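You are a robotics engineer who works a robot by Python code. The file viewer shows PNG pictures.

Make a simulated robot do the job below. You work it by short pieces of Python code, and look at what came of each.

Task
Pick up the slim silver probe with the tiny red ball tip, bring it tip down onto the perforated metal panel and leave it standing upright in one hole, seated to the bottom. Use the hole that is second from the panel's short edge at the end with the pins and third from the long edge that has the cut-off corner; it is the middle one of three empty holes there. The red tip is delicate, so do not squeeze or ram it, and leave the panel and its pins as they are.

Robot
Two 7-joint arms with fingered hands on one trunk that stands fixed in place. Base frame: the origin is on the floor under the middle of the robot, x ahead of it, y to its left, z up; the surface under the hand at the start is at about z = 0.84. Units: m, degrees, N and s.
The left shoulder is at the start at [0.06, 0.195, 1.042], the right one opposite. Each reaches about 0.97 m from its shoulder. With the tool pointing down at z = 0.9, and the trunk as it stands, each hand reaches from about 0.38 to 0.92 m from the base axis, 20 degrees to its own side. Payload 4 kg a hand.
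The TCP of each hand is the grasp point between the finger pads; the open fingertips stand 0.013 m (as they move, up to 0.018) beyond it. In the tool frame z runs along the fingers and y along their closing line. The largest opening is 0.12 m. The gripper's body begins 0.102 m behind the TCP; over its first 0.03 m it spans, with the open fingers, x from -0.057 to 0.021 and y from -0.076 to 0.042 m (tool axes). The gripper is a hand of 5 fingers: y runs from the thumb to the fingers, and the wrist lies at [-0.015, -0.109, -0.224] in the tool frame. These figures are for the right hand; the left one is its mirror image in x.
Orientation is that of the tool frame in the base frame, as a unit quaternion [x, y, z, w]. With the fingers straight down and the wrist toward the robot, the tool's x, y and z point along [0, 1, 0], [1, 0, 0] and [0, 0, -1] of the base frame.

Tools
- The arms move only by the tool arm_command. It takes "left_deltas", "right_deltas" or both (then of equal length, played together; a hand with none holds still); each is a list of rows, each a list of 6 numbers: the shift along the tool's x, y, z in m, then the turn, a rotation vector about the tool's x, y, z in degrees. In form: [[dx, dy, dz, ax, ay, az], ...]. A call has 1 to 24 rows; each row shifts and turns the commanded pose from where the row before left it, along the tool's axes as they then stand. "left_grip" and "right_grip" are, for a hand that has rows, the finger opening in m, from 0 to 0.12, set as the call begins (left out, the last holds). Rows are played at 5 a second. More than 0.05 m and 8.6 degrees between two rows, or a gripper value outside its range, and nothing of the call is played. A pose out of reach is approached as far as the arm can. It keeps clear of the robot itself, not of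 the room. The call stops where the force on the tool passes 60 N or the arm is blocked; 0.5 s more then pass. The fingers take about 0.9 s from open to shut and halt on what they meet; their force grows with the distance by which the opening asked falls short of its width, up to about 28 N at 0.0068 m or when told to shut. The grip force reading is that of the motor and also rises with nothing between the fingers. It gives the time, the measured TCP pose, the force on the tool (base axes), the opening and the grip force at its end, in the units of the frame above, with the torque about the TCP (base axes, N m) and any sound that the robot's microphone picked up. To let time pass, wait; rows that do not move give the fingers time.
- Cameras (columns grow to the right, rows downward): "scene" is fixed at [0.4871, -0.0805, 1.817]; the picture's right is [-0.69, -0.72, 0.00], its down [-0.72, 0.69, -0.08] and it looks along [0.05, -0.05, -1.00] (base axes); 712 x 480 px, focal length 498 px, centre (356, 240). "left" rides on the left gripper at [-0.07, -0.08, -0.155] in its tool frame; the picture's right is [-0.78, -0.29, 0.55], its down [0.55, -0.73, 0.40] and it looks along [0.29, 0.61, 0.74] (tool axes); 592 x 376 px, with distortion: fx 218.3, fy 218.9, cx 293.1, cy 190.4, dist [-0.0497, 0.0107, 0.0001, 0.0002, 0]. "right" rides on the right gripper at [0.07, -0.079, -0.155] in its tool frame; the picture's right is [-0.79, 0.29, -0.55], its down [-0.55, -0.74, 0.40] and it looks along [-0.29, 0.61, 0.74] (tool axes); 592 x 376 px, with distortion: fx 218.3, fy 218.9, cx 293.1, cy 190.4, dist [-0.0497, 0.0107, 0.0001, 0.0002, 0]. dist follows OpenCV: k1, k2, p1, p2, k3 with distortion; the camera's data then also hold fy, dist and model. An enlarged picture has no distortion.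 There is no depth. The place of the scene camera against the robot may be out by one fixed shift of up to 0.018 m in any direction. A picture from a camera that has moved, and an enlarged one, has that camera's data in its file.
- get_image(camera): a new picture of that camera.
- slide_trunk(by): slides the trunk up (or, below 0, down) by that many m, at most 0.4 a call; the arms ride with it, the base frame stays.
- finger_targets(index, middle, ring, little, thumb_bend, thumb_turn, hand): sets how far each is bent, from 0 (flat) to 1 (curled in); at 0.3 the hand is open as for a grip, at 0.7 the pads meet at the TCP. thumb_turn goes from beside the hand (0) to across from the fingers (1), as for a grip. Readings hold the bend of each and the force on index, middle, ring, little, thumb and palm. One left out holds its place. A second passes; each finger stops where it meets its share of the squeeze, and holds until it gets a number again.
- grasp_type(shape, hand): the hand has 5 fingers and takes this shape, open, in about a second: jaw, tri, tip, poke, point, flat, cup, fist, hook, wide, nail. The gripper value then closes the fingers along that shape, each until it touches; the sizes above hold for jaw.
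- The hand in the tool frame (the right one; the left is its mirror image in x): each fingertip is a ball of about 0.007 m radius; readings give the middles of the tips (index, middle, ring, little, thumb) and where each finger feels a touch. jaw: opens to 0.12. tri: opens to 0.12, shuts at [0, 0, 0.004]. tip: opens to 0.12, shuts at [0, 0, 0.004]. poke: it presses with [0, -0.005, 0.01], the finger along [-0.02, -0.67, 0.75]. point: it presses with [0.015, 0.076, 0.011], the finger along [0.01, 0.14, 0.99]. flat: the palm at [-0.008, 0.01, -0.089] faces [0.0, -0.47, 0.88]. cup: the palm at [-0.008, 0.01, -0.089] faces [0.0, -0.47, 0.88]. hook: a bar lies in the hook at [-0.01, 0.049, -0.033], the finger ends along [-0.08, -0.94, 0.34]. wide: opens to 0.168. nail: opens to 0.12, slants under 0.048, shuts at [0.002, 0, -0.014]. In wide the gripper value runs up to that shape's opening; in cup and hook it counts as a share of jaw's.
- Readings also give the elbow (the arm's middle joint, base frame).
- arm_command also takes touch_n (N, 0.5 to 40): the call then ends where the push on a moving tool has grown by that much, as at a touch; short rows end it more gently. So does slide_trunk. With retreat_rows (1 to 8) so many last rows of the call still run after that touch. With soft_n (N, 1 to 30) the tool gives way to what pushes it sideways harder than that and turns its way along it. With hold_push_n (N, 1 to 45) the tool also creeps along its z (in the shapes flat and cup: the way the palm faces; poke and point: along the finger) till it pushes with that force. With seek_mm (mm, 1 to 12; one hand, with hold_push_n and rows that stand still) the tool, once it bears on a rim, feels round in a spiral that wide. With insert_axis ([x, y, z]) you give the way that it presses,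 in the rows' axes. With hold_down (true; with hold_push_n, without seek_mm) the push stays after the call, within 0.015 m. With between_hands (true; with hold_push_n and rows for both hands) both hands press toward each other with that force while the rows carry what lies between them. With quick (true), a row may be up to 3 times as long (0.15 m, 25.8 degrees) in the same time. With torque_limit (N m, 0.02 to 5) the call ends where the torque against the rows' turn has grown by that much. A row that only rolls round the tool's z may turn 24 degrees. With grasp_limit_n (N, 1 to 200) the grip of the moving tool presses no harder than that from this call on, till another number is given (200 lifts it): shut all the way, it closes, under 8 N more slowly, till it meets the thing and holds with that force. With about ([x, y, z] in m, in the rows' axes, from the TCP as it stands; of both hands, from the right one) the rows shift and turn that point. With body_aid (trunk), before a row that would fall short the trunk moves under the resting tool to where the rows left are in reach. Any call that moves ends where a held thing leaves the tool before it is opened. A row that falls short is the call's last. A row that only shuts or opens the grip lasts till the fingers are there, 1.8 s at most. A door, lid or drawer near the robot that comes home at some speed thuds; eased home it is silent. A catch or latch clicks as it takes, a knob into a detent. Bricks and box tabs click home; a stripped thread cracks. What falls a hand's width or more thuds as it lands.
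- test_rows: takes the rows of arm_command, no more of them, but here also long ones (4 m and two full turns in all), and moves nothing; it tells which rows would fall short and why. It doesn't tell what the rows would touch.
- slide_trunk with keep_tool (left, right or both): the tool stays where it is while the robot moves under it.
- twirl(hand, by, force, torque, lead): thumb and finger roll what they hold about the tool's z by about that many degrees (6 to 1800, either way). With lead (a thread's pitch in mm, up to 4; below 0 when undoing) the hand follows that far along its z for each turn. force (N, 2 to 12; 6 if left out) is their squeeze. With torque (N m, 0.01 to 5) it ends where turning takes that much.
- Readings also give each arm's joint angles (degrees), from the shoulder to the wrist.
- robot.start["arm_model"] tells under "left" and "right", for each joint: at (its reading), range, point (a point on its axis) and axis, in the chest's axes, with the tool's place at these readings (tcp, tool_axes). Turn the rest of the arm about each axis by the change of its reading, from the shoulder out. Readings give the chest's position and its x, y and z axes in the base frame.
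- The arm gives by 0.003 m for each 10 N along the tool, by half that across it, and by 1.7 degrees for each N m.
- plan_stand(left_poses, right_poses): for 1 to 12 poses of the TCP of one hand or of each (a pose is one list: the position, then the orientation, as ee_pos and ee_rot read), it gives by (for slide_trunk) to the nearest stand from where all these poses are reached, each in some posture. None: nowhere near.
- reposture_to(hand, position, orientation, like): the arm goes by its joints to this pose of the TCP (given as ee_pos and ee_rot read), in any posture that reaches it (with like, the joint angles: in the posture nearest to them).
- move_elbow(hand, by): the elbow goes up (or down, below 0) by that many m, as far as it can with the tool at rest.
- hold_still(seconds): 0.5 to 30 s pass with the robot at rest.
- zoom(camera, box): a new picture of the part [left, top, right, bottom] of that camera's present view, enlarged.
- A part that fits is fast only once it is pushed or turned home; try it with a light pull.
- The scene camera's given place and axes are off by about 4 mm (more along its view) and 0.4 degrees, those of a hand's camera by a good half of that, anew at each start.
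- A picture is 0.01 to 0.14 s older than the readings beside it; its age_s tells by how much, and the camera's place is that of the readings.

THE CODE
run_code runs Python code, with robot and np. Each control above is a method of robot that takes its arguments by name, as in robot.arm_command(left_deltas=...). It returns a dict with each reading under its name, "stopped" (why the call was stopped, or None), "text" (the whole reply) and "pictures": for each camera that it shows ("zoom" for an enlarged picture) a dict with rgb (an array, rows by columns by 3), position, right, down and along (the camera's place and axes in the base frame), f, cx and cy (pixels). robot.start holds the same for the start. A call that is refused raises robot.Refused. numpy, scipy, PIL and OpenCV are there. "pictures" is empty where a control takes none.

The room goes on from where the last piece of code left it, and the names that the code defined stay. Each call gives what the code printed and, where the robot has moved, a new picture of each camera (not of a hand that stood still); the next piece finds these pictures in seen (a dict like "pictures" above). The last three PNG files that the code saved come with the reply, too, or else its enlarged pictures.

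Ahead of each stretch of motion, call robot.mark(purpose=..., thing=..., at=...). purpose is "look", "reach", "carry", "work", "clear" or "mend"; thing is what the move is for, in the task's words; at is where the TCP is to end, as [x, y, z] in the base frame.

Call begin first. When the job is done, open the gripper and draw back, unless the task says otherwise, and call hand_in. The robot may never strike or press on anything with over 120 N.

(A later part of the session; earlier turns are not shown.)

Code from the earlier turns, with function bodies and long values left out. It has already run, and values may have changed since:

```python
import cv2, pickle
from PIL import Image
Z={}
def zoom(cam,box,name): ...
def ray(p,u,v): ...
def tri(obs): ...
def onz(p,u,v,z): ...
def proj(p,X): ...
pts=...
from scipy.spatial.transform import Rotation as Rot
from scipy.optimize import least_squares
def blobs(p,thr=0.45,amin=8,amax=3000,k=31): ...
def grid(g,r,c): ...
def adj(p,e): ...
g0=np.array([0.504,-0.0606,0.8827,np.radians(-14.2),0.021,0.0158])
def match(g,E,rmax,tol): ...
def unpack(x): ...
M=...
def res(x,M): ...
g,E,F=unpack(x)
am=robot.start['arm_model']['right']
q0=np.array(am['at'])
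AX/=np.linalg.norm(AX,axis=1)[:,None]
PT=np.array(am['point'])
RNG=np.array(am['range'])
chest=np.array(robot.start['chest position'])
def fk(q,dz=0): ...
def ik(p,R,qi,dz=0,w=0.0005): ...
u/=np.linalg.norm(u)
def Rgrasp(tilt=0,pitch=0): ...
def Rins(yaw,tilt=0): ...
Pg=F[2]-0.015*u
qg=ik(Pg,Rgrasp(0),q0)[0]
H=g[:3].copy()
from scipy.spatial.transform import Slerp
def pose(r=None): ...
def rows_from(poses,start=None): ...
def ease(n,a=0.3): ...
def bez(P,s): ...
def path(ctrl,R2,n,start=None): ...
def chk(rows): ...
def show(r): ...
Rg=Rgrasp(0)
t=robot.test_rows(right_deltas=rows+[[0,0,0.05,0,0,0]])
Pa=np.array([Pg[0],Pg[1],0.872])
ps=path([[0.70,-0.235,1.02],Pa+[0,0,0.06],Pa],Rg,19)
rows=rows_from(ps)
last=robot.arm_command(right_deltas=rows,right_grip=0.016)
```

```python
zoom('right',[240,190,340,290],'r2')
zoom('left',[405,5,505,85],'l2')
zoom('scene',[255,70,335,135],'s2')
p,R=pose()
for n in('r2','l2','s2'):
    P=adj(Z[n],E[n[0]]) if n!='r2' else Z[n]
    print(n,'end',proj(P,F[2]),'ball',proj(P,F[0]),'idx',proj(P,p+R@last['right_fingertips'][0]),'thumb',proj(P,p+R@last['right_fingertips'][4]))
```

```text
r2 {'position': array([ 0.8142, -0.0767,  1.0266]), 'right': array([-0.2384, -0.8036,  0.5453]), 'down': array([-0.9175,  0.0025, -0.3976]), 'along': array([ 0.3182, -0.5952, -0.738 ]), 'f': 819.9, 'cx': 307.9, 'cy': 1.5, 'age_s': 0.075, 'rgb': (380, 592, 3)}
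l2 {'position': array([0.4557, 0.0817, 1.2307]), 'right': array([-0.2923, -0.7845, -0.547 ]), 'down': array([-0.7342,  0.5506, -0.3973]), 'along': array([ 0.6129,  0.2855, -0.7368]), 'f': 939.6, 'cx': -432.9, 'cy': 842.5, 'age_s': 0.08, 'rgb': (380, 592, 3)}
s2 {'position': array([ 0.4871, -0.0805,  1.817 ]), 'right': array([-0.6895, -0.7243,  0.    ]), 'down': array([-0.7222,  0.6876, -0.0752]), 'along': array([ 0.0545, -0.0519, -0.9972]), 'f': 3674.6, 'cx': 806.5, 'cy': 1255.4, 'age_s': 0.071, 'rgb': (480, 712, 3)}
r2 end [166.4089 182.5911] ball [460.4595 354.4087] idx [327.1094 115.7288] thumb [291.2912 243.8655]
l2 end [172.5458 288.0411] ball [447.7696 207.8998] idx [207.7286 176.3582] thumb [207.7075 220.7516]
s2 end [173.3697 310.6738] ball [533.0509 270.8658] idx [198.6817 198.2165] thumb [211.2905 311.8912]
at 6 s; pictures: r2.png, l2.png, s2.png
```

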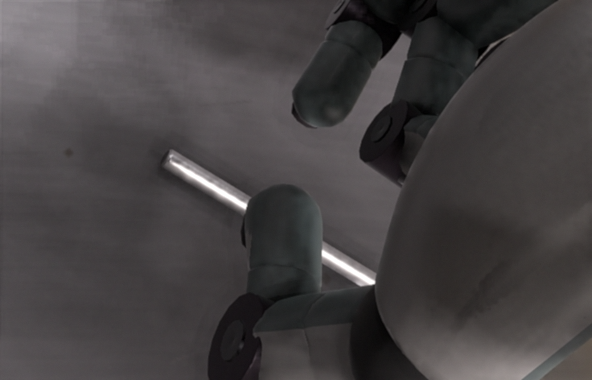

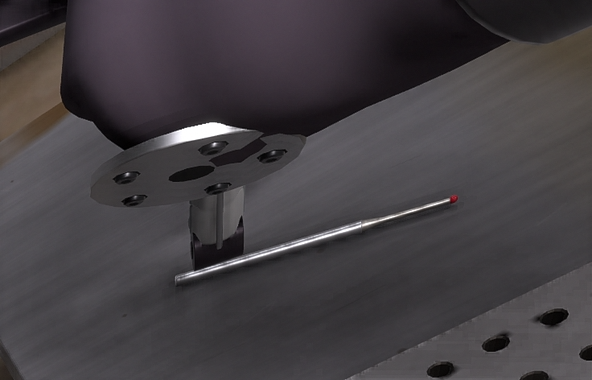

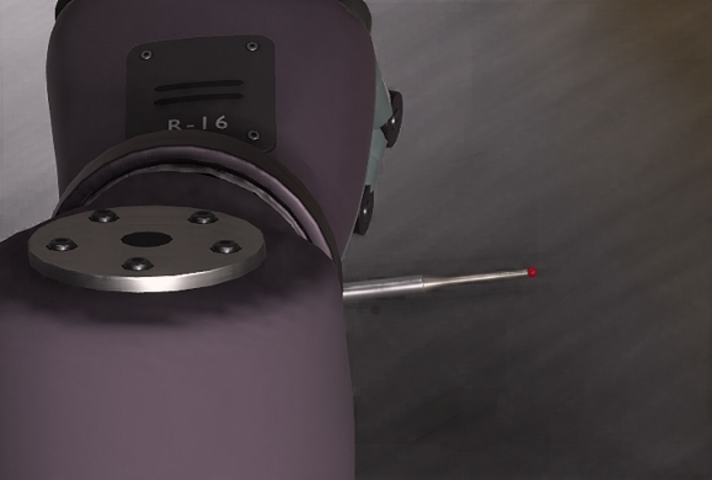

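```python
def over(name,marks,scale=2,gain=1.6,out=None):
    im=cv2.resize(Z[name]['rgb'],None,fx=scale,fy=scale,interpolation=cv2.INTER_CUBIC)
    im=(255*np.clip(im/255.*1.0,0,1)**(1/gain)).astype(np.uint8).copy()
    for m in marks:
        uu,vv=(m[0]+.5)*scale-.5,(m[1]+.5)*scale-.5;r=m[2]*scale if len(m)>2 else 3
        cv2.circle(im,(int(uu*16),int(vv*16)),int(r*16),(0,255,0),1,cv2.LINE_AA,4)
    Image.fromarray(im).save((out or name+'_o')+'.png')
def tipmarks(name,r,P=None,idx=(0,1,2,3,4)):
    P=P or Z[name];p,R=pose(r);o=[]
    for i in idx:
        X=p+R@r['right_fingertips'][i];o.append((*proj(P,X),0.007*P['f']/((X-P['position'])@P['along'])))
    return o
r_above=last
over('r2',tipmarks('r2',last))
over('r_fing',tipmarks('r_fing',robot.start))
over('r_thumb',tipmarks('r_thumb',robot.start))
print(tipmarks('r2',last),tipmarks('r_fing',robot.start),tipmarks('r_thumb',robot.start),sep='\n')
```

```text
[(np.float64(327.1093542064221), np.float64(115.72879352946482), np.float64(31.734635485643917)), (np.float64(485.2757851966418), np.float64(184.3370946822542), np.float64(41.86994876794223)), (np.float64(589.1831272920289), np.float64(226.0935305253214), np.float64(43.19988189644193)), (np.float64(680.677797474262), np.float64(264.14592596840237), np.float64(43.65355395559832)), (np.float64(291.2911604777688), np.float64(243.86552794758106), np.float64(35.76588149677832))]
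[(np.float64(151.4875546767533), np.float64(249.89391231537857), np.float64(36.51286393315824)), (np.float64(222.4408913800064), np.float64(294.09056101329594), np.float64(35.80256489864153)), (np.float64(302.4512366576689), np.float64(333.3060257559771), np.float64(35.54226482537778)), (np.float64(425.93201672248097), np.float64(329.87040323710596), np.float64(36.807838243930156)), (np.float64(-102.27452655577765), np.float64(1045.8497233849807), np.float64(57.351017199515915))]
[(np.float64(412.4866378594071), np.float64(-432.04128379782), np.float64(32.77161381392385)), (np.float64(476.16981958694885), np.float64(-392.37319570565353), np.float64(32.13409478243408)), (np.float64(547.9819935472909), np.float64(-357.175900077643), np.float64(31.900466067569315)), (np.float64(658.8104523922082), np.float64(-360.2594953443681), np.float64(33.036363908995604)), (np.float64(184.72600692139034), np.float64(282.35779760738643), np.float64(51.474608810168746))]
at 6 s; pictures: r2_o.png, r_fing_o.png, r_thumb_o.png
```

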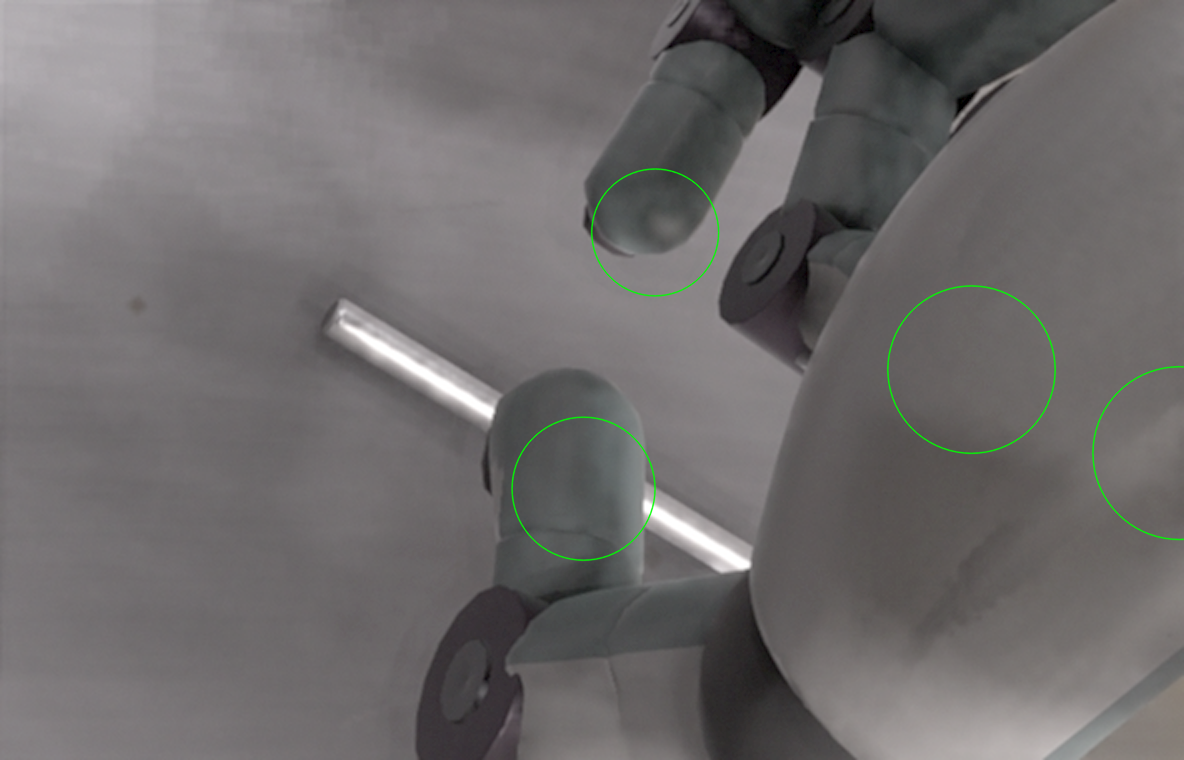

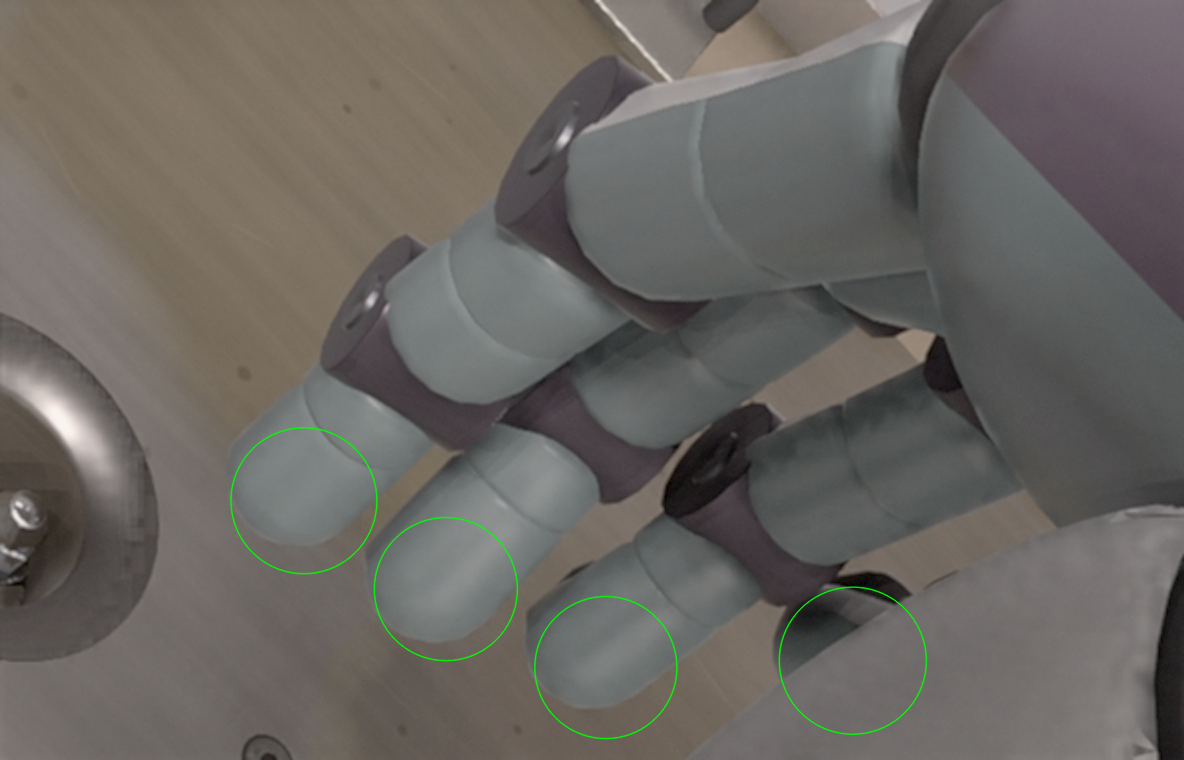

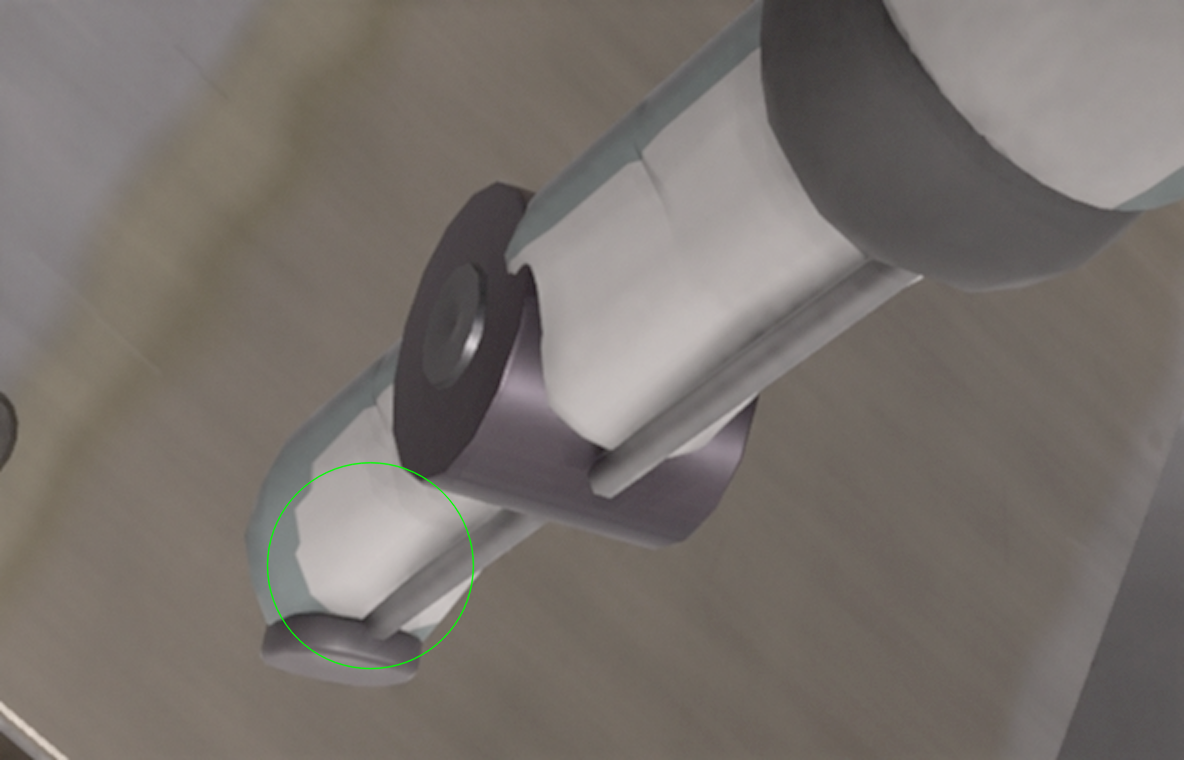

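```python
def adjc(p,e,n=None):
    A=np.c_[p['right'],p['down'],p['along']]
    q=adj(p,np.r_[A@e[:3],A@e[3:]])
    return q if n is None else adj(q,n)
pts['end']+= [('r2',167.5,157.5),('l2',176,280)]
pts['ball']+=[('l2',453.5,199),('s2',532,272)]
pts['neck']+=[('l2',362,226),('s2',423,281.5)]
pts['spot']=[('s_probe',53.5,338.5),('r_probe',188,36),('l_probe',24,287.5),('r2',68,152)]
free=['ball','neck','end','pin21','pin31','pin33','pin35','spot']
F0=np.array([tri([(Z[n],u_,v_) for n,u_,v_ in pts[k] if n[0]!='s'])[0] for k in free])
tips=[('r2',r_above,0,324,96),('r2',r_above,4,284.5,221.5),('r_fing',robot.start,0,150,235),('r_fing',robot.start,1,219,284),('r_fing',robot.start,2,298,318),('r_thumb',robot.start,4,177,273)]
lines=[('r2',376,282),('r2',322,248.5),('r2',246,205)]
grp={n:(n[0]+('2' if n in('r2','l2') else '1')) for n in Z}
NG=['r1','l1','r2','l2']
def unpack2(x): return x[:6],{'s':x[6:12],'r':x[12:18],'l':x[18:24]},dict(zip(NG,x[24:48].reshape(4,6))),x[48:].reshape(-1,3)
def cams(E,N): return {n:(adjc(Z[n],E[n[0]],N.get(grp[n]))) for n in grp}
def res2(x):
    g,E,N,F=unpack2(x);P=cams(E,N);o=[]
    for n,r,c,u_,v_ in M:
        X=grid(g,r,c);p=P[n];s=((grid(g0,r,c)-p['position'])@p['along'])/p['f'];o+=list((proj(p,X)-(u_,v_))*s/0.001)
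    for k,X,X0 in zip(free,F,F0):
        for n,u_,v_ in pts[k]:
            p=P[n];s=((X0-p['position'])@p['along'])/p['f'];o+=list((proj(p,X)-(u_,v_))*s/0.0003)
    for n,u_,v_ in lines:
        oo,d=ray(P[n],u_,v_);nn=np.cross(d,F[1]-F[2]);nn/=np.linalg.norm(nn);o.append(nn@(F[2]-oo)/0.0003)
    for n,r,i,u_,v_ in tips:
        p=adjc(Z[n],E['r']);pp,R=pose(r);X=pp+R@r['right_fingertips'][i];s=((X-p['position'])@p['along'])/p['f'];o+=list((proj(p,X)-(u_,v_))*s/0.0009)
    o+=list(E['s'][:3]/0.011)+list(E['s'][3:]/np.radians(.3))
    for k in 'rl': o+=list(E[k][:3]/np.array([.002,.002,.003]))+list(E[k][3:]/np.radians(.22))
    for k in NG: o+=list(N[k][:3]/0.0007)+list(N[k][3:]/np.radians(.12))
    o.append((F[1][2]-F[2][2])/0.0005)
    return np.array(o)
x2=np.r_[g,np.zeros(42),F0.ravel()]
s=least_squares(res2,x2,x_scale=0.001);x2=s.x
g,E2,N,F=unpack2(x2);print(g,np.std(s.fun));print(s.fun[2*len(M):].round(1))
for k in E2: print(k,E2[k][:3],np.degrees(E2[k][3:]))
for k in N: print(k,N[k][:3],np.degrees(N[k][3:]))
p,R=pose()
for k,X in zip(free,F): print(k,X,'tool',R.T@(X-p))
print('len',np.linalg.norm(F[0]-F[2]))
```

```text
[ 0.5046 -0.0633  0.8783 -0.2467  0.021   0.0159] 0.3442383570326988
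[-0.5 -0.5 -0.8 -0.7  0.4  0.5  0.3  0.2  0.6 -0.7 -0.4  0.3  0.8  1.7 -0.5 -1.4 -1.1 -0.7  0.2  1.5 -0.2 -0.8 -0.8 -0.2 -0.2 -0.3  0.1 -0.1  0.7
  0.6 -0.5  0.4  0.3 -0.   0.3  0.1 -0.6 -0.9 -1.4  1.3 -0.1 -1.1  0.3 -0.6 -0.5  0.2 -0.2 -0.1  0.5 -1.4 -1.6  0.8 -0.5 -0.8 -0.  -0.7 -0.9 -0.1
  0.4  0.  -0.  -0.2  0.   0.9 -0.5 -0.1  1.6  0.5  1.8 -0.4 -0.4  0.  -1.3  0.3 -0.1 -0.  -1.5 -0.6  0.3  0.  -0.6 -1.1 -0.5  0.3  1.2  0.3 -0.9
  0.1 -0.7  0.1 -0.9  0.7  0.4  0.6  0.1 -0.  -0.2  0.1 -0.6  0.5  0.2  0.3 -0.4  0.4 -0.7 -0.5 -0.8 -0.2  0.3 -0.2  0.3  0.1 -0.3  0.   0.3 -0.4
  0.5  0.5  0.5 -0.2]
s [-0.0065  0.0034  0.0003] [-0.1921 -0.3155 -0.1457]
r [0.0007 0.0024 0.0008] [-0.1969  0.0203 -0.1572]
l [ 0.0002 -0.0017  0.0021] [0.0839 0.125  0.0317]
r1 [-0.     -0.0001  0.    ] [-0.0672  0.0625  0.0189]
l1 [ 0.0002 -0.0003  0.0003] [-0.0888 -0.0615 -0.0914]
r2 [-0.0001  0.0002 -0.0001] [ 0.0352  0.0064 -0.0315]
l2 [ 0.      0.0002 -0.0003] [0.06   0.0648 0.0561]
ball [ 0.7894 -0.2481  0.8413] tool [-0.0815  0.0048  0.0315]
neck [ 0.8072 -0.2242  0.842 ] tool [-0.0517  0.0047  0.0309]
end [ 0.8483 -0.1698  0.8421] tool [0.0165 0.0049 0.0309]
pin21 [ 0.5122 -0.0325  0.9248] tool [-0.0752 -0.3461 -0.0529]
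pin31 [ 0.5326 -0.0378  0.9248] tool [-0.0672 -0.3266 -0.0529]
pin33 [ 0.5247 -0.0684  0.9252] tool [-0.0965 -0.3146 -0.0533]
pin35 [ 0.5171 -0.0993  0.9244] tool [-0.1257 -0.3021 -0.0524]
spot [ 0.8533 -0.1465  0.8388] tool [ 0.0381 -0.0051  0.0341]
len 0.098060615760388
at 6 s; pictures: none, as the robot has not moved
```

```python
zoom('right',[280,120,400,250],'r2b');grp['r2b']='r2'
over('r2b',[],gain=2.0)
zoom('scene',[262,190,342,250],'s2b');grp['s2b']='s1'
over('s_far',[],gain=2.2)
over('r_side',[],gain=2.0)
```

```text
r2b {'position': array([ 0.8142, -0.0767,  1.0266]), 'right': array([-0.2384, -0.8036,  0.5453]), 'down': array([-0.9175,  0.0025, -0.3976]), 'along': array([ 0.3182, -0.5952, -0.738 ]), 'f': 629.4, 'cx': 158.3, 'cy': 205.7, 'age_s': 0.075, 'rgb': (380, 592, 3)}
s2b {'position': array([ 0.4871, -0.0805,  1.817 ]), 'right': array([-0.6895, -0.7243,  0.    ]), 'down': array([-0.7222,  0.6876, -0.0752]), 'along': array([ 0.0545, -0.0519, -0.9972]), 'f': 3980.8, 'cx': 788.0, 'cy': 400.0, 'age_s': 0.071, 'rgb': (480, 712, 3)}
at 6 s; pictures: s2b.png, s_far_o.png, r_side_o.png
```

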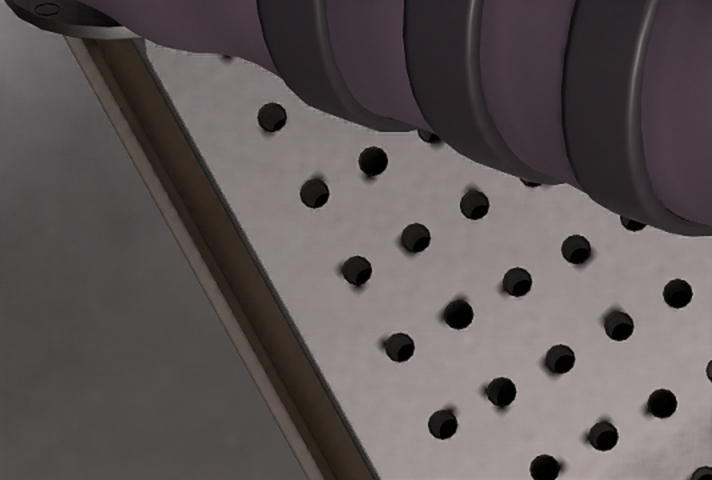

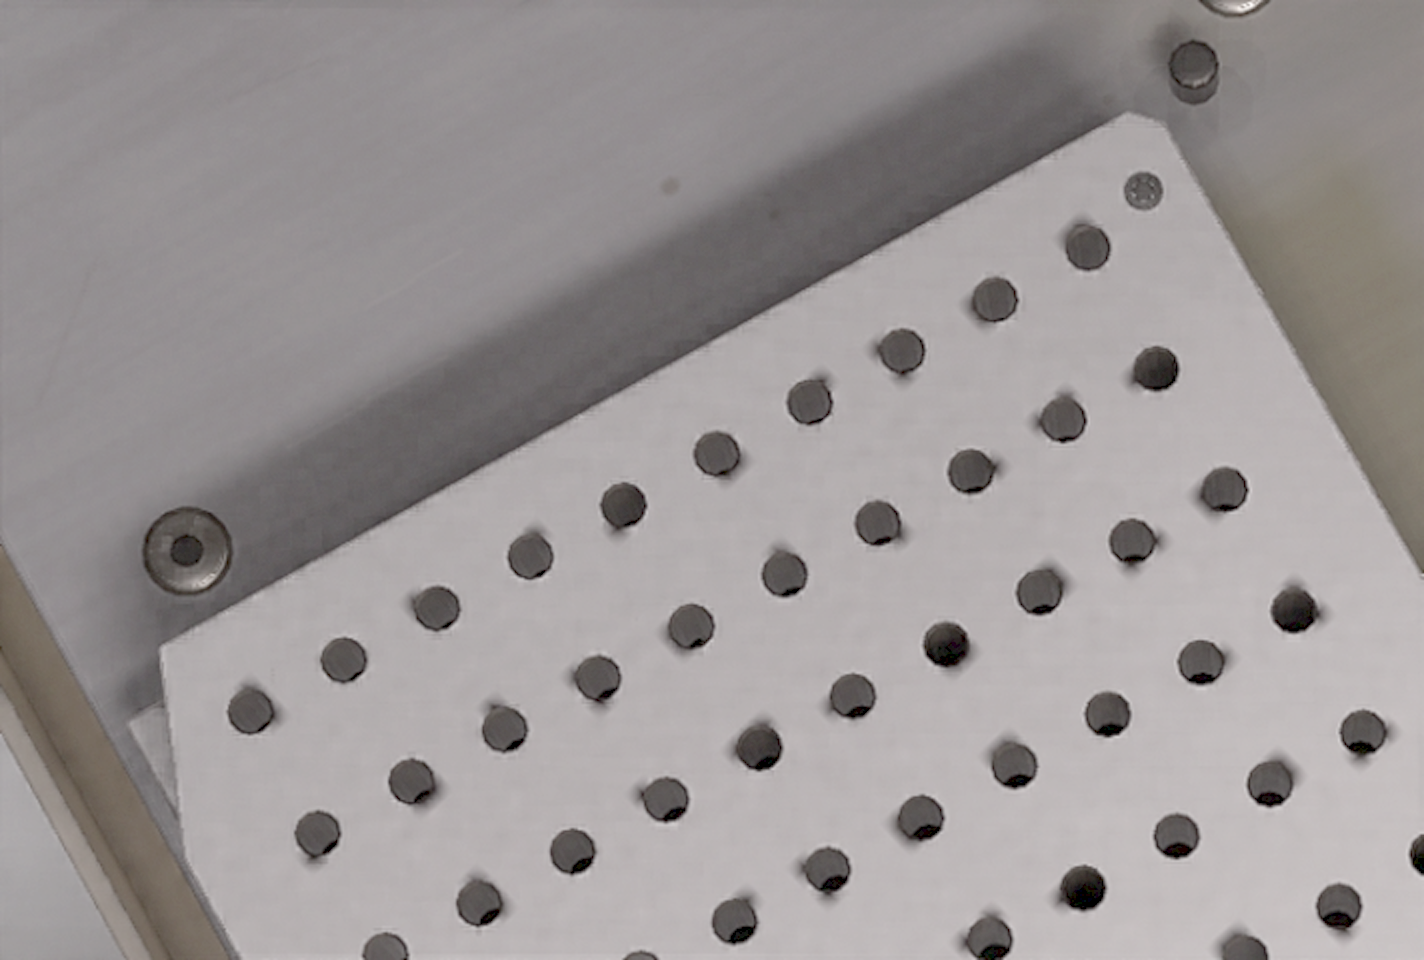

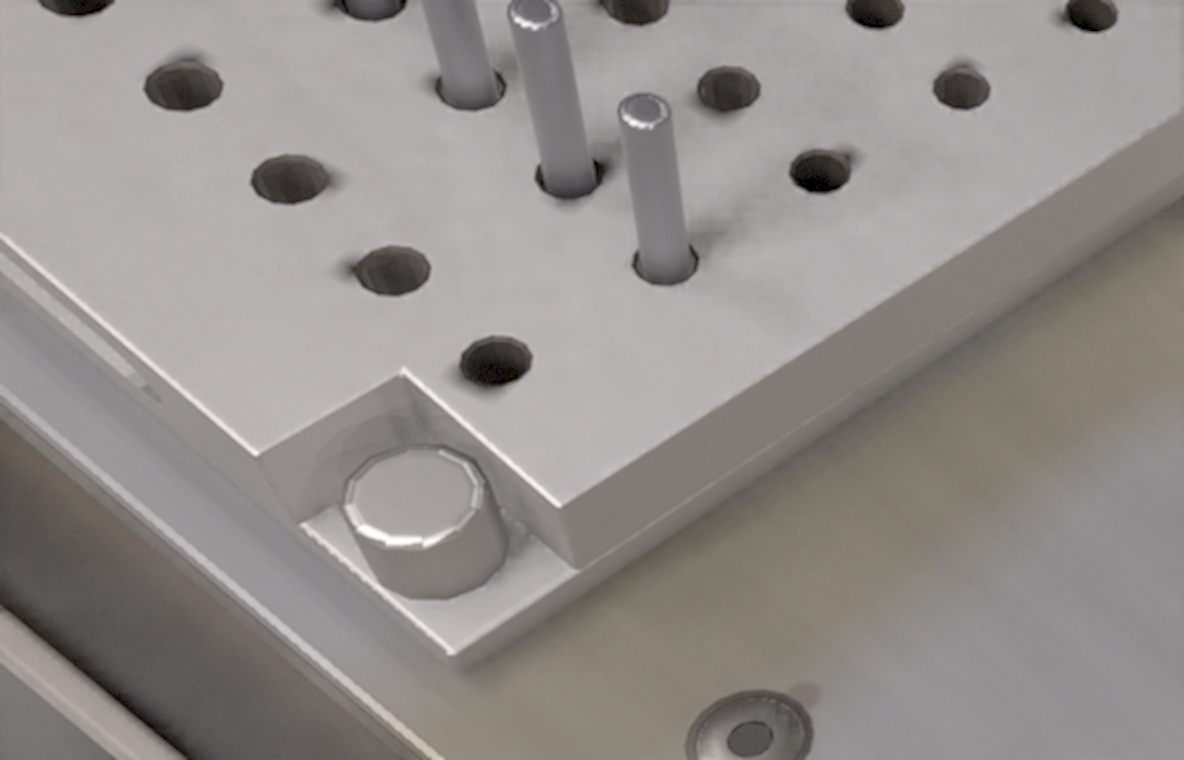

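View /workdir/runs/start0/r2b_o.png

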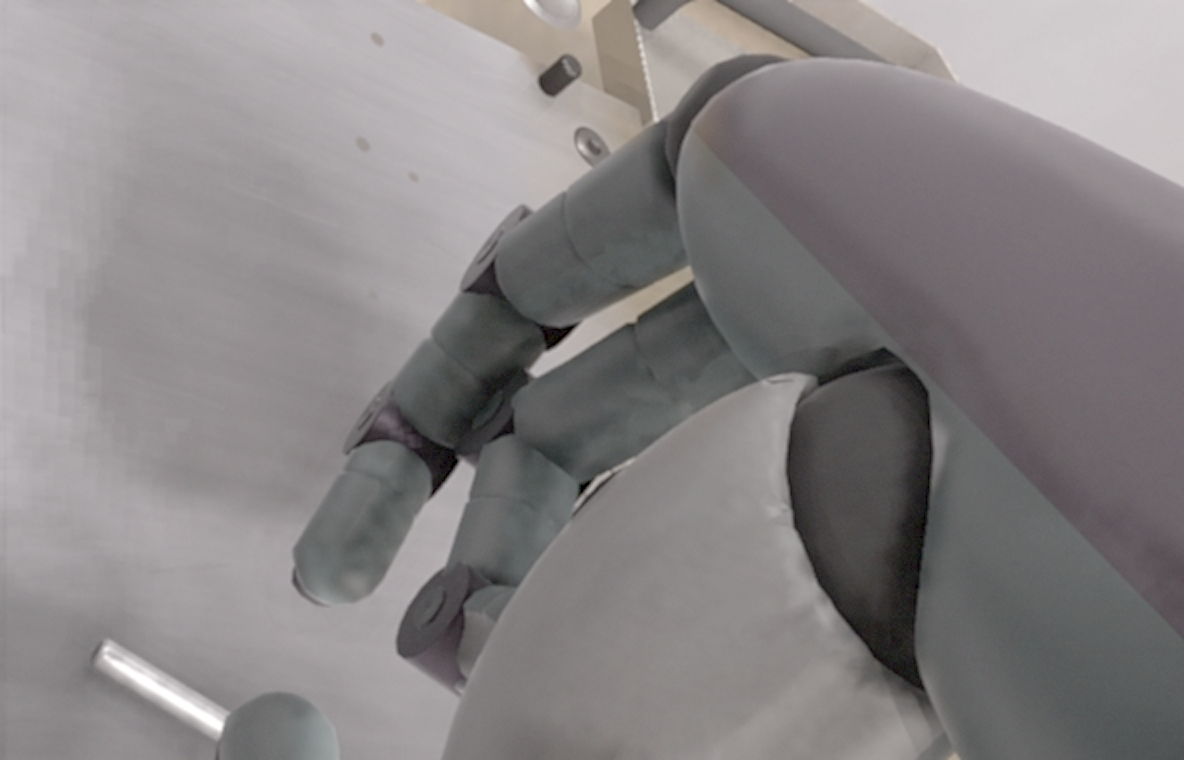

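```python
P=cams(E2,N);p,R=pose()
def ontoolx(Pc,u_,v_,xx):
    o,d=ray(Pc,u_,v_);o=R.T@(o-p);d=R.T@d;return o+d*(xx-o[0])/d[0]
for nm,u_,v_,xx in[('mid DIP',432/2,605/2,-0.002),('mid PIP',487/2,415/2,-0.002),('idx DIP',368/2,417/2,0.010),('idx PIP',495/2,245/2,0.014)]:
    print(nm,ontoolx(P['r2b'],u_,v_,xx))
print('thumb IP',ontoolx(P['r2'],232,340,0.011))
# hole size and depth
for n in('s_far','s2b','s_pins'):
    b=blobs(Z[n],k=51);print(n,'dia',np.median(2*np.sqrt(b[:,2]/np.pi))/Z[n]['f']*((g[:3]-P[n]['position'])@P[n]['along']))
ms=[]
for r in range(8,13):
    for c in range(1,11):
        X=grid(g,r,c);Pc=P['s_far'];rad=0.00335*Pc['f']/((X-Pc['position'])@Pc['along'])
        ms.append((*proj(Pc,X-[0,0,0.030]),rad*.97))
over('s_far',ms,gain=2.2)
for D in(0.02,0.03,0.04): print(D,proj(P['s_far'],grid(g,9,3)-[0,0,D])-proj(P['s_far'],grid(g,9,3)))
for nm,o in {'rim corner':[('s_pins',166,472),('l_pins',257,372)],'base corner':[('s_pins',203,458),('l_pins',317,354)],'notch':[('s_pins',222,374),('l_pins',372,269)],'notch2':[('s_pins',243,412),('l_pins',400,308)],'notchfloor':[('s_pins',198,434),('l_pins',322,328)],'r corner':[('s_pins',582,221),('r_side',128,228)],'r floor':[('s_pins',600,210),('r_side',226,328)]}.items():
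    X,e=tri([(P[n],a,b) for n,a,b in o]);print(nm,X,e,'r,c',(X-g[:3])@[np.cos(g[3]),np.sin(g[3]),0],(X-g[:3])@[np.sin(g[3]),-np.cos(g[3]),0])
```

```text
mid DIP [-0.002   0.0037 -0.0331]
mid PIP [-0.002   0.0361 -0.0332]
idx DIP [ 0.01    0.0329 -0.0215]
idx PIP [ 0.014   0.0459 -0.0501]
thumb IP [ 0.011  -0.0432 -0.0283]
s_far dia 0.006958004751290513
s2b dia 0.006970773688833892
s_pins dia 0.0070310413680932235
0.02 [6.2564 9.2344]
0.03 [ 9.2887 13.71  ]
0.04 [12.2596 18.095 ]
rim corner [0.4707 0.0196 0.7847] [0.0003, 0.0003] r,c -0.053114735746705506 -0.07210986745030093
base corner [0.4665 0.0019 0.8336] [0.0003, 0.0003] r,c -0.052899903434450314 -0.053912005388195204
notch [ 0.4843 -0.0264  0.877 ] [0.0003, 0.0003] r,c -0.02869651096988466 -0.030840634547213683
notch2 [ 0.4692 -0.0227  0.8774] [0.0, 0.0] r,c -0.04420650865285751 -0.03070662638844914
notchfloor [ 0.4742 -0.0038  0.8484] [0.0001, 0.0001] r,c -0.044027302547621085 -0.05021077130401304
r corner [ 0.4357 -0.1558  0.877 ] [0.0, 0.0] r,c -0.04423384880790519 0.10652290056634289
r floor [ 0.4327 -0.1703  0.8159] [0.0026, 0.0026] r,c -0.04361916847211069 0.12129495170368311
at 6 s; pictures: s_far_o.png
```

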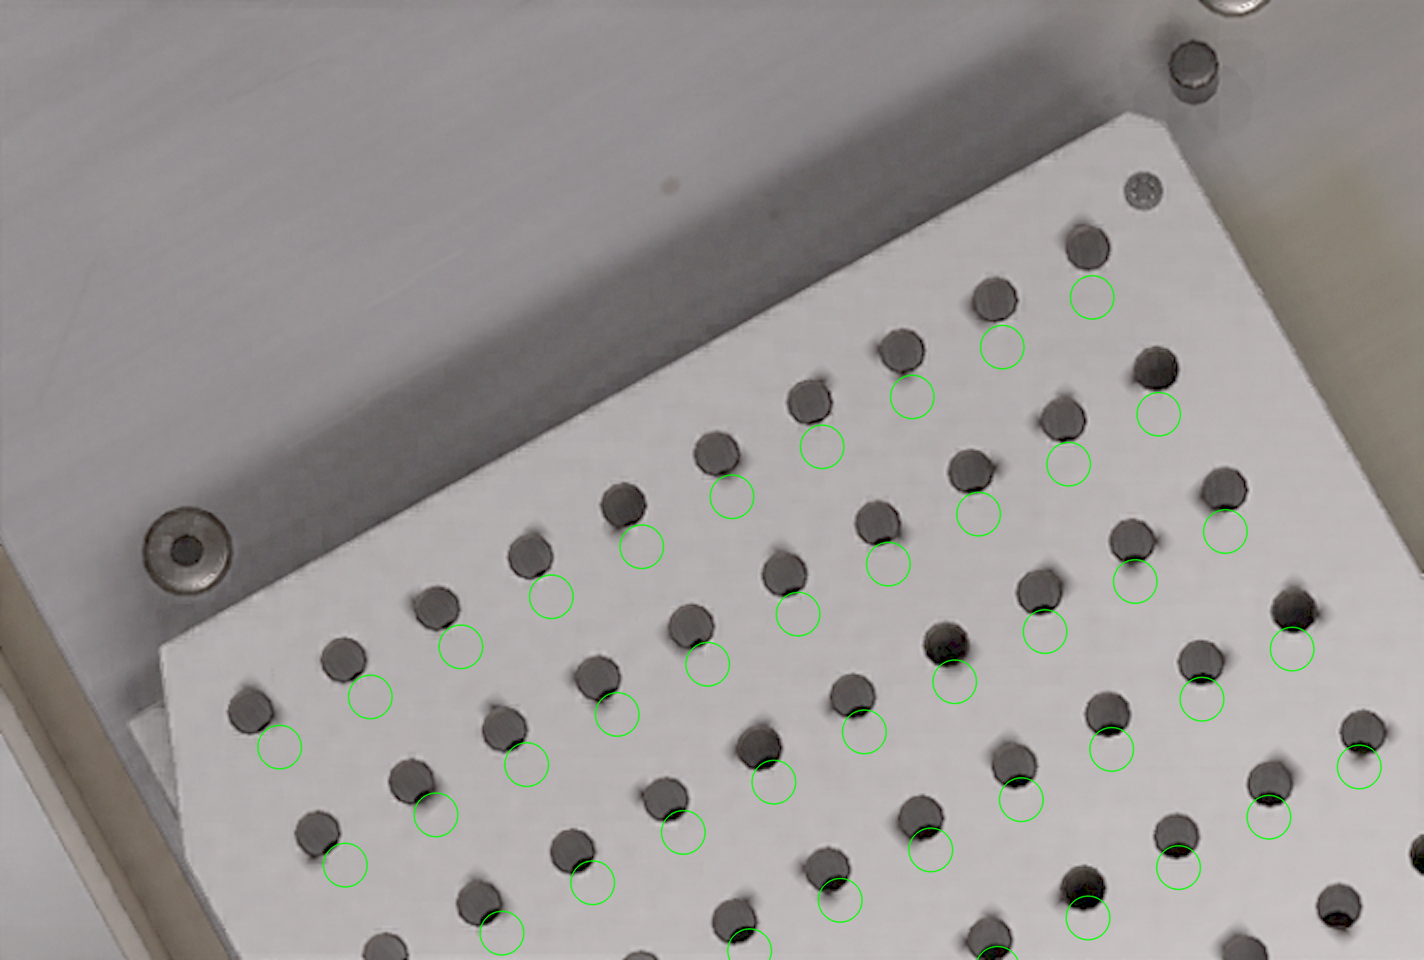

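```python
H=g[:3].copy()
for yaw in(-5,-14,-25):
    Ri=Rins(yaw);Ph=H+[0,0,0.10]+Ri[:,2]*0.012
    ps=path([p+[0,0,0.12],[0.62,-0.11,1.06],Ph+[0,0,0.04],Ph],Ri,22)+[(Ph-[0,0,0.045],Ri)]
    rows=rows_from(ps);chk(rows)
    t=robot.test_rows(right_deltas=rows);print(yaw,t['text'],[k for k in t])
    q=np.array(last['right_joint angles'])
    for i,(a,b) in enumerate(ps):
        q,e=ik(a,b,q)
        if i%3==1 or i==len(ps)-1: print('  ',q.round(),round(e,3),fk(q)[2][3])
```

```text
max step 0.045 6.0 23
-5 right hand would fall short: row 13, 14, 15, 16, 17, 18, 19, 20, 21, 23 (row 13: joint 6, 7 at its end (1 is at the shoulder); short by 0.005 m and 1.0 degrees; another posture of the arm reaches the last pose; with body_aid the robot looks for a place from which the rows are in reach)
right fingertips at the last pose, as now bent (base frame): [[0.503, -0.078, 0.935], [0.462, -0.052, 0.924], [0.452, -0.049, 0.909], [0.445, -0.047, 0.896], [0.504, -0.048, 0.934]] ['stopped', 'text', 'right hand would fall short', 'right fingertips at the last pose, as now bent (base frame)', 'pictures']
   [ -5.  59.   8.  64. -73.  51.  88.] 0.0 [ 0.3786 -0.2133  1.1943]
   [ -8.  46.   3.  83. -83.  44. 113.] 0.0 [ 0.3369 -0.2287  1.2593]
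   [ -11.   31.    1.  110. -106.   46.  153.] 0.0 [ 0.2674 -0.2511  1.3228]
   [  29.   39.   56.  130. -127.   85.  172.] 0.0 [ 0.2821 -0.3674  1.2561]
   [  40.   67.   71.  142. -153.  115.  172.] 2.797 [ 0.3328 -0.413   1.0966]
   [  46.   75.   72.  147. -164.  115.  172.] 8.824 [ 0.325  -0.429   1.0433]
   [  47.   78.   74.  147. -164.  115.  172.] 13.026 [ 0.3238 -0.4294  1.0204]
   [  49.   83.   71.  147. -164.  115.  172.] 15.163 [ 0.3182 -0.431   0.9903]
max step 0.045 6.24 23
-14 right hand would fall short: row 13, 14, 15, 16, 17, 18, 19, 20, 21, 23 (row 13: joint 6, 7 at its end (1 is at the shoulder); short by 0.021 m and 5.0 degrees; another posture of the arm reaches the last pose; with body_aid the robot looks for a place from which the rows are in reach)
right fingertips at the last pose, as now bent (base frame): [[0.5, -0.078, 0.935], [0.464, -0.045, 0.924], [0.455, -0.041, 0.909], [0.448, -0.038, 0.896], [0.507, -0.048, 0.934]] ['stopped', 'text', 'right hand would fall short', 'right fingertips at the last pose, as now bent (base frame)', 'pictures']
   [ -5.  59.   7.  64. -74.  51.  89.] 0.0 [ 0.3786 -0.2124  1.1945]
   [ -9.  47.   2.  84. -84.  45. 114.] 0.0 [ 0.3376 -0.2249  1.259 ]
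   [ -14.   32.    0.  109. -105.   50.  154.] 0.0 [ 0.2714 -0.2421  1.3215]
   [  27.   43.   57.  128. -126.   94.  172.] 0.0 [ 0.3027 -0.3608  1.2383]
   [  39.   65.   71.  140. -150.  115.  172.] 4.704 [ 0.3321 -0.4094  1.1122]
   [  46.   73.   71.  147. -164.  115.  172.] 10.99 [ 0.3202 -0.4341  1.0501]
   [  48.   77.   73.  147. -164.  115.  172.] 15.205 [ 0.3185 -0.4358  1.0267]
   [  49.   82.   71.  146. -164.  115.  172.] 17.234 [ 0.3146 -0.4357  0.9945]
max step 0.045 6.57 23
-25 right hand would fall short: row 12, 13, 14, 15, 16, 17, 18, 19, 20, 21, 23 (row 12: joint 6, 7 at its end (1 is at the shoulder); short by 0.011 m and 3.0 degrees; another posture of the arm reaches the last pose; with body_aid the robot looks for a place from which the rows are in reach)
right fingertips at the last pose, as now bent (base frame): [[0.498, -0.077, 0.935], [0.468, -0.038, 0.924], [0.46, -0.032, 0.909], [0.454, -0.028, 0.896], [0.51, -0.048, 0.934]] ['stopped', 'text', 'right hand would fall short', 'right fingertips at the last pose, as now bent (base frame)', 'pictures']
   [ -6.  59.   7.  64. -74.  51.  89.] 0.0 [ 0.3786 -0.2114  1.1945]
   [-10.  47.   1.  83. -85.  47. 116.] 0.0 [ 0.3386 -0.22    1.2583]
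   [ -16.   34.   -1.  108. -103.   54.  155.] 0.0 [ 0.2768 -0.2302  1.3191]
   [  24.   49.   57.  125. -126.  104.  172.] 0.0 [ 0.326  -0.3489  1.2166]
   [  37.   60.   70.  138. -144.  115.  172.] 6.974 [ 0.3311 -0.3995  1.1402]
   [  47.   72.   71.  146. -164.  115.  172.] 13.758 [ 0.318  -0.4361  1.0588]
   [  49.   75.   73.  147. -164.  115.  172.] 18.076 [ 0.3127 -0.4421  1.035 ]
   [  50.   81.   70.  145. -164.  115.  172.] 19.997 [ 0.3129 -0.4386  0.9999]
at 6 s; pictures: scene
```

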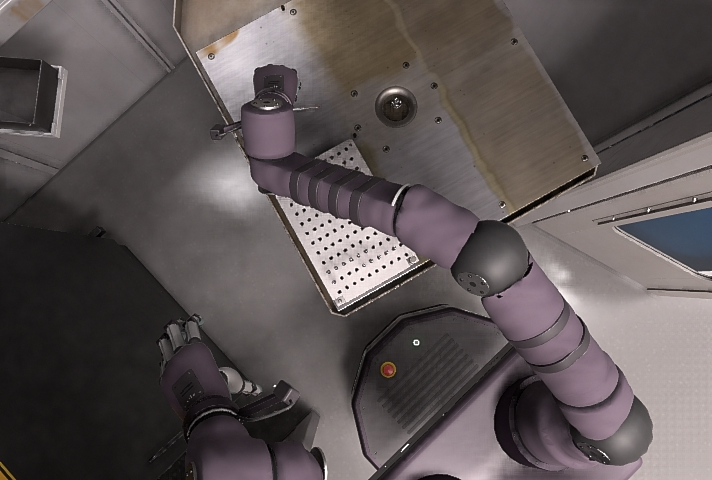

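```python
qn=np.array(last['right_joint angles'])
rng=np.random.default_rng(0)
Ri=Rins(-18);Pf=H+[0,0,0.058]+Ri[:,2]*0.012
sol=[]
for i in range(120):
    qi=rng.uniform(RNG[:,0],RNG[:,1]);q,e=ik(Pf,Ri,qi,w=0.0002)
    if e<0.02: sol.append(q)
sol=np.array(sol);sol=sol[np.argsort(np.abs(sol-qn).sum(1))]
for q in sol[:40:2]: print(q.round(),fk(q)[2][3].round(2),np.minimum(q-RNG[:,0],RNG[:,1]-q).min().round())
```

```text
[-32.  60.  10. 130. -86. 114. -92.] [ 0.33 -0.08  1.24] 1.0
[-31.  60.  10. 130. -86. 115. -92.] [ 0.33 -0.08  1.24] 0.0
[-38.  59.   4. 130. -83. 109. -92.] [ 0.31 -0.06  1.25] 6.0
[-51.  60.  -8. 130. -79.  98. -94.] [ 0.27 -0.01  1.26] 17.0
[-60.  62. -16. 130. -75.  90. -95.] [0.23 0.02 1.26] 17.0
[ -75.   68.  -29.  129.  -67.   76. -100.] [0.17 0.07 1.25] 18.0
[ -31.   62.   11.  108.   85. -115.   66.] [ 0.34 -0.07  1.23] 0.0
[ -31.   62.   11.  108.   85. -115.   66.] [ 0.34 -0.07  1.23] 0.0
[ -31.   62.   11.  108.   85. -115.   66.] [ 0.34 -0.07  1.23] 0.0
[ -31.   62.   11.  108.   85. -115.   66.] [ 0.34 -0.07  1.23] 0.0
[ -31.   62.   11.  108.   85. -115.   66.] [ 0.34 -0.07  1.23] 0.0
[ -85.   76.  -38.  129.  -59.   64. -105.] [0.11 0.11 1.21] 18.0
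[ -89.   81.  -42.  128.  -54.   60. -109.] [0.09 0.13 1.19] 19.0
[ -47.   62.   -7.  108.   95. -101.   67.] [ 0.29 -0.02  1.25] 14.0
[-58.  64. -20. 108. 102. -91.  65.] [0.24 0.02 1.25] 24.0
[-69.  68. -32. 109. 110. -81.  62.] [0.2  0.06 1.24] 34.0
[-72.  69. -35. 109. 113. -78.  61.] [0.18 0.07 1.24] 37.0
[-82.  76. -47. 110. 123. -67.  55.] [0.13 0.11 1.21] 37.0
[-87.  80. -52. 110. 128. -62.  51.] [0.11 0.12 1.2 ] 36.0
[-111.  118.  -59.  119.    2.   42. -156.] [-0.02  0.14  0.97] 0.0
at 6 s; pictures: none, as the robot has not moved
```

```python
Ri=Rins(-16);Ph=H+[0,0,0.105]+Ri[:,2]*0.012
ql,_=ik(p+[0,0,0.07],R,qn)
for nm,seed in(('A',[-55,62,-15,110,100,-93,66]),('B',[-53,60,-10,130,-78,96,-94])):
    qt,e=ik(Ph,Ri,np.array(seed,float));print(nm,qt.round(),e)
    ps=[fk(ql+(qt-ql)*s_)[:2] for s_ in np.linspace(0,1,21)]
    rows=rows_from(ps+[(Ph-[0,0,0.045],Ri)]);a=np.array(rows[1:-1]);print('len',np.linalg.norm(a[:,:3],axis=1).sum(),np.linalg.norm(a[:,3:],axis=1).sum());chk(rows[1:])
    for a_,b_ in ps[::4]: print('  ',a_,'x',b_[:,0].round(2),'z',b_[:,2].round(2))
    print(robot.test_rows(right_deltas=rows)['text'])
```

```text
A [-57.  55. -16. 112.  98. -95.  61.] 7.740562289917205e-06
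len 0.8028269855547092 177.54786426833934
max step 0.0702 11.04 21
   [ 0.8344 -0.18    0.9429] x [0.6 0.8 0. ] z [ 0. -0. -1.]
   [0.797  0.068  0.9085] x [0.39 0.76 0.52] z [-0.02  0.57 -0.82]
   [0.7537 0.2053 0.9372] x [0.39 0.35 0.85] z [ 0.13  0.9  -0.42]
   [0.7332 0.1992 0.9561] x [ 0.35 -0.08  0.93] z [ 0.53  0.84 -0.12]
   [0.6723 0.0784 0.9531] x [ 0.15 -0.24  0.96] z [ 0.92  0.39 -0.05]
   [ 0.5162 -0.0666  0.9833] x [-0.  0.  1.] z [ 0.96 -0.28  0.  ]
every row is in reach
right fingertips at the last pose, as now bent (base frame): [[0.5, -0.078, 0.94], [0.465, -0.044, 0.929], [0.456, -0.039, 0.914], [0.449, -0.036, 0.901], [0.508, -0.048, 0.939]]
B [-55.  52. -10. 134. -80.  97. -98.] 9.580811576251239e-06
len 0.3623853404859406 260.97459444501646
max step 0.045 13.66 21
   [ 0.8344 -0.18    0.9429] x [0.6 0.8 0. ] z [ 0. -0. -1.]
   [ 0.7365 -0.1286  0.9114] x [-0.12  0.82 -0.56] z [-0.24 -0.57 -0.78]
   [ 0.6602 -0.1126  0.922 ] x [-0.77  0.21 -0.6 ] z [-0.03 -0.95 -0.3 ]
   [ 0.6094 -0.0971  0.9516] x [-0.9  -0.44 -0.05] z [ 0.43 -0.9   0.12]
   [ 0.5665 -0.0756  0.9745] x [-0.53 -0.52  0.67] z [ 0.81 -0.55  0.21]
   [ 0.5162 -0.0666  0.9833] x [-0.  0.  1.] z [ 0.96 -0.28  0.  ]
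every row is in reach
right fingertips at the last pose, as now bent (base frame): [[0.5, -0.078, 0.94], [0.465, -0.044, 0.929], [0.456, -0.039, 0.914], [0.449, -0.036, 0.901], [0.508, -0.048, 0.939]]
at 6 s; pictures: scene
```

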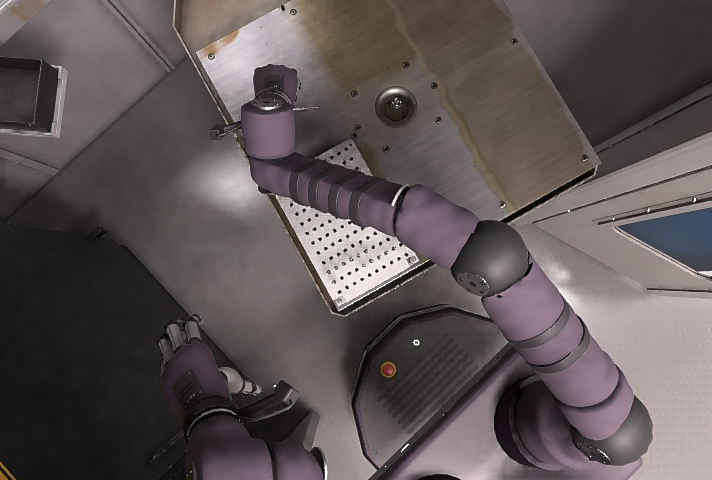

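```python
p,R=pose()
u=F[2]-F[0];u[2]=0;u/=np.linalg.norm(u);Rg=Rgrasp(0)
G=F[2]-0.0105*u                      # pinch point on the probe's axis
Pd=G-Rg@np.array([0.0016,-0.0003,0]);Pd[2]=p[2]-0.031
print(R.T@(Pd-p))
robot.mark(purpose='reach',thing='slim silver probe',at=[float(Pd[0]),float(Pd[1]),0.835])
rows=rows_from(path([np.r_[Pd[:2],p[2]-0.015],Pd],Rg,5));chk(rows)
last=robot.arm_command(right_deltas=rows);show(last)
zoom('right',[255,195,325,265],'r3');zoom('left',[415,25,505,85],'l3')
over('r3',[],gain=1.8)
```

```text
[0.0044 0.0052 0.031 ]
max step 0.0081 0.05 5
time: 7.5
right_ee_pos: [0.8417, -0.1806, 0.841]
right_ee_rot: [0.894, 0.447, 0.001, 0.001]
right_contact_force: [0.2, 0.3, -0.6]
right_wrist_torque: [-0.02, 0.02, 0.01]
right_finger_gap: 0.0162
right_grip_force: 0.0
right_shape: nail
right_bend: [0.72, 0.93, 0.95, 0.96, 0.53, 1.0]
right_finger forces: [0.0, 0.1, 0.0, 0.0, 0.1, 0.1]
right_fingertips: [[0.0018, 0.0152, -0.0125], [-0.0086, -0.008, -0.0566], [-0.0231, -0.0102, -0.0661], [-0.037, -0.0111, -0.0726], [0.0013, -0.0158, -0.0147]]
right_joint angles: [-4.5, 65.4, 7.9, 57.7, -72.5, 51.4, 83.6]
right_elbow: [0.3946, -0.2025, 1.1546]
right joints allow a turn about the tool's z of: [20.0, -80.0]
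trunk travel left (down, up): [-0.464, 0.126]
chest position: [0.0021, 0.0007, 1.0385]
r3 {'position': array([ 0.8204, -0.0762,  0.9968]), 'right': array([-0.238 , -0.8018,  0.5482]), 'down': array([-0.9172, -0.0002, -0.3985]), 'along': array([ 0.3195, -0.5976, -0.7353]), 'f': 1178.5, 'cx': 312.7, 'cy': -24.8, 'age_s': 0.08, 'rgb': (380, 592, 3)}
l3 {'position': array([0.4557, 0.0817, 1.2307]), 'right': array([-0.2921, -0.7845, -0.547 ]), 'down': array([-0.7342,  0.5505, -0.3974]), 'along': array([ 0.613 ,  0.2855, -0.7367]), 'f': 1247.5, 'cx': -700.6, 'cy': 995.7, 'age_s': 0.085, 'rgb': (380, 592, 3)}
at 7 s; pictures: scene, right, r3.png, l3.png, r3_o.png
```

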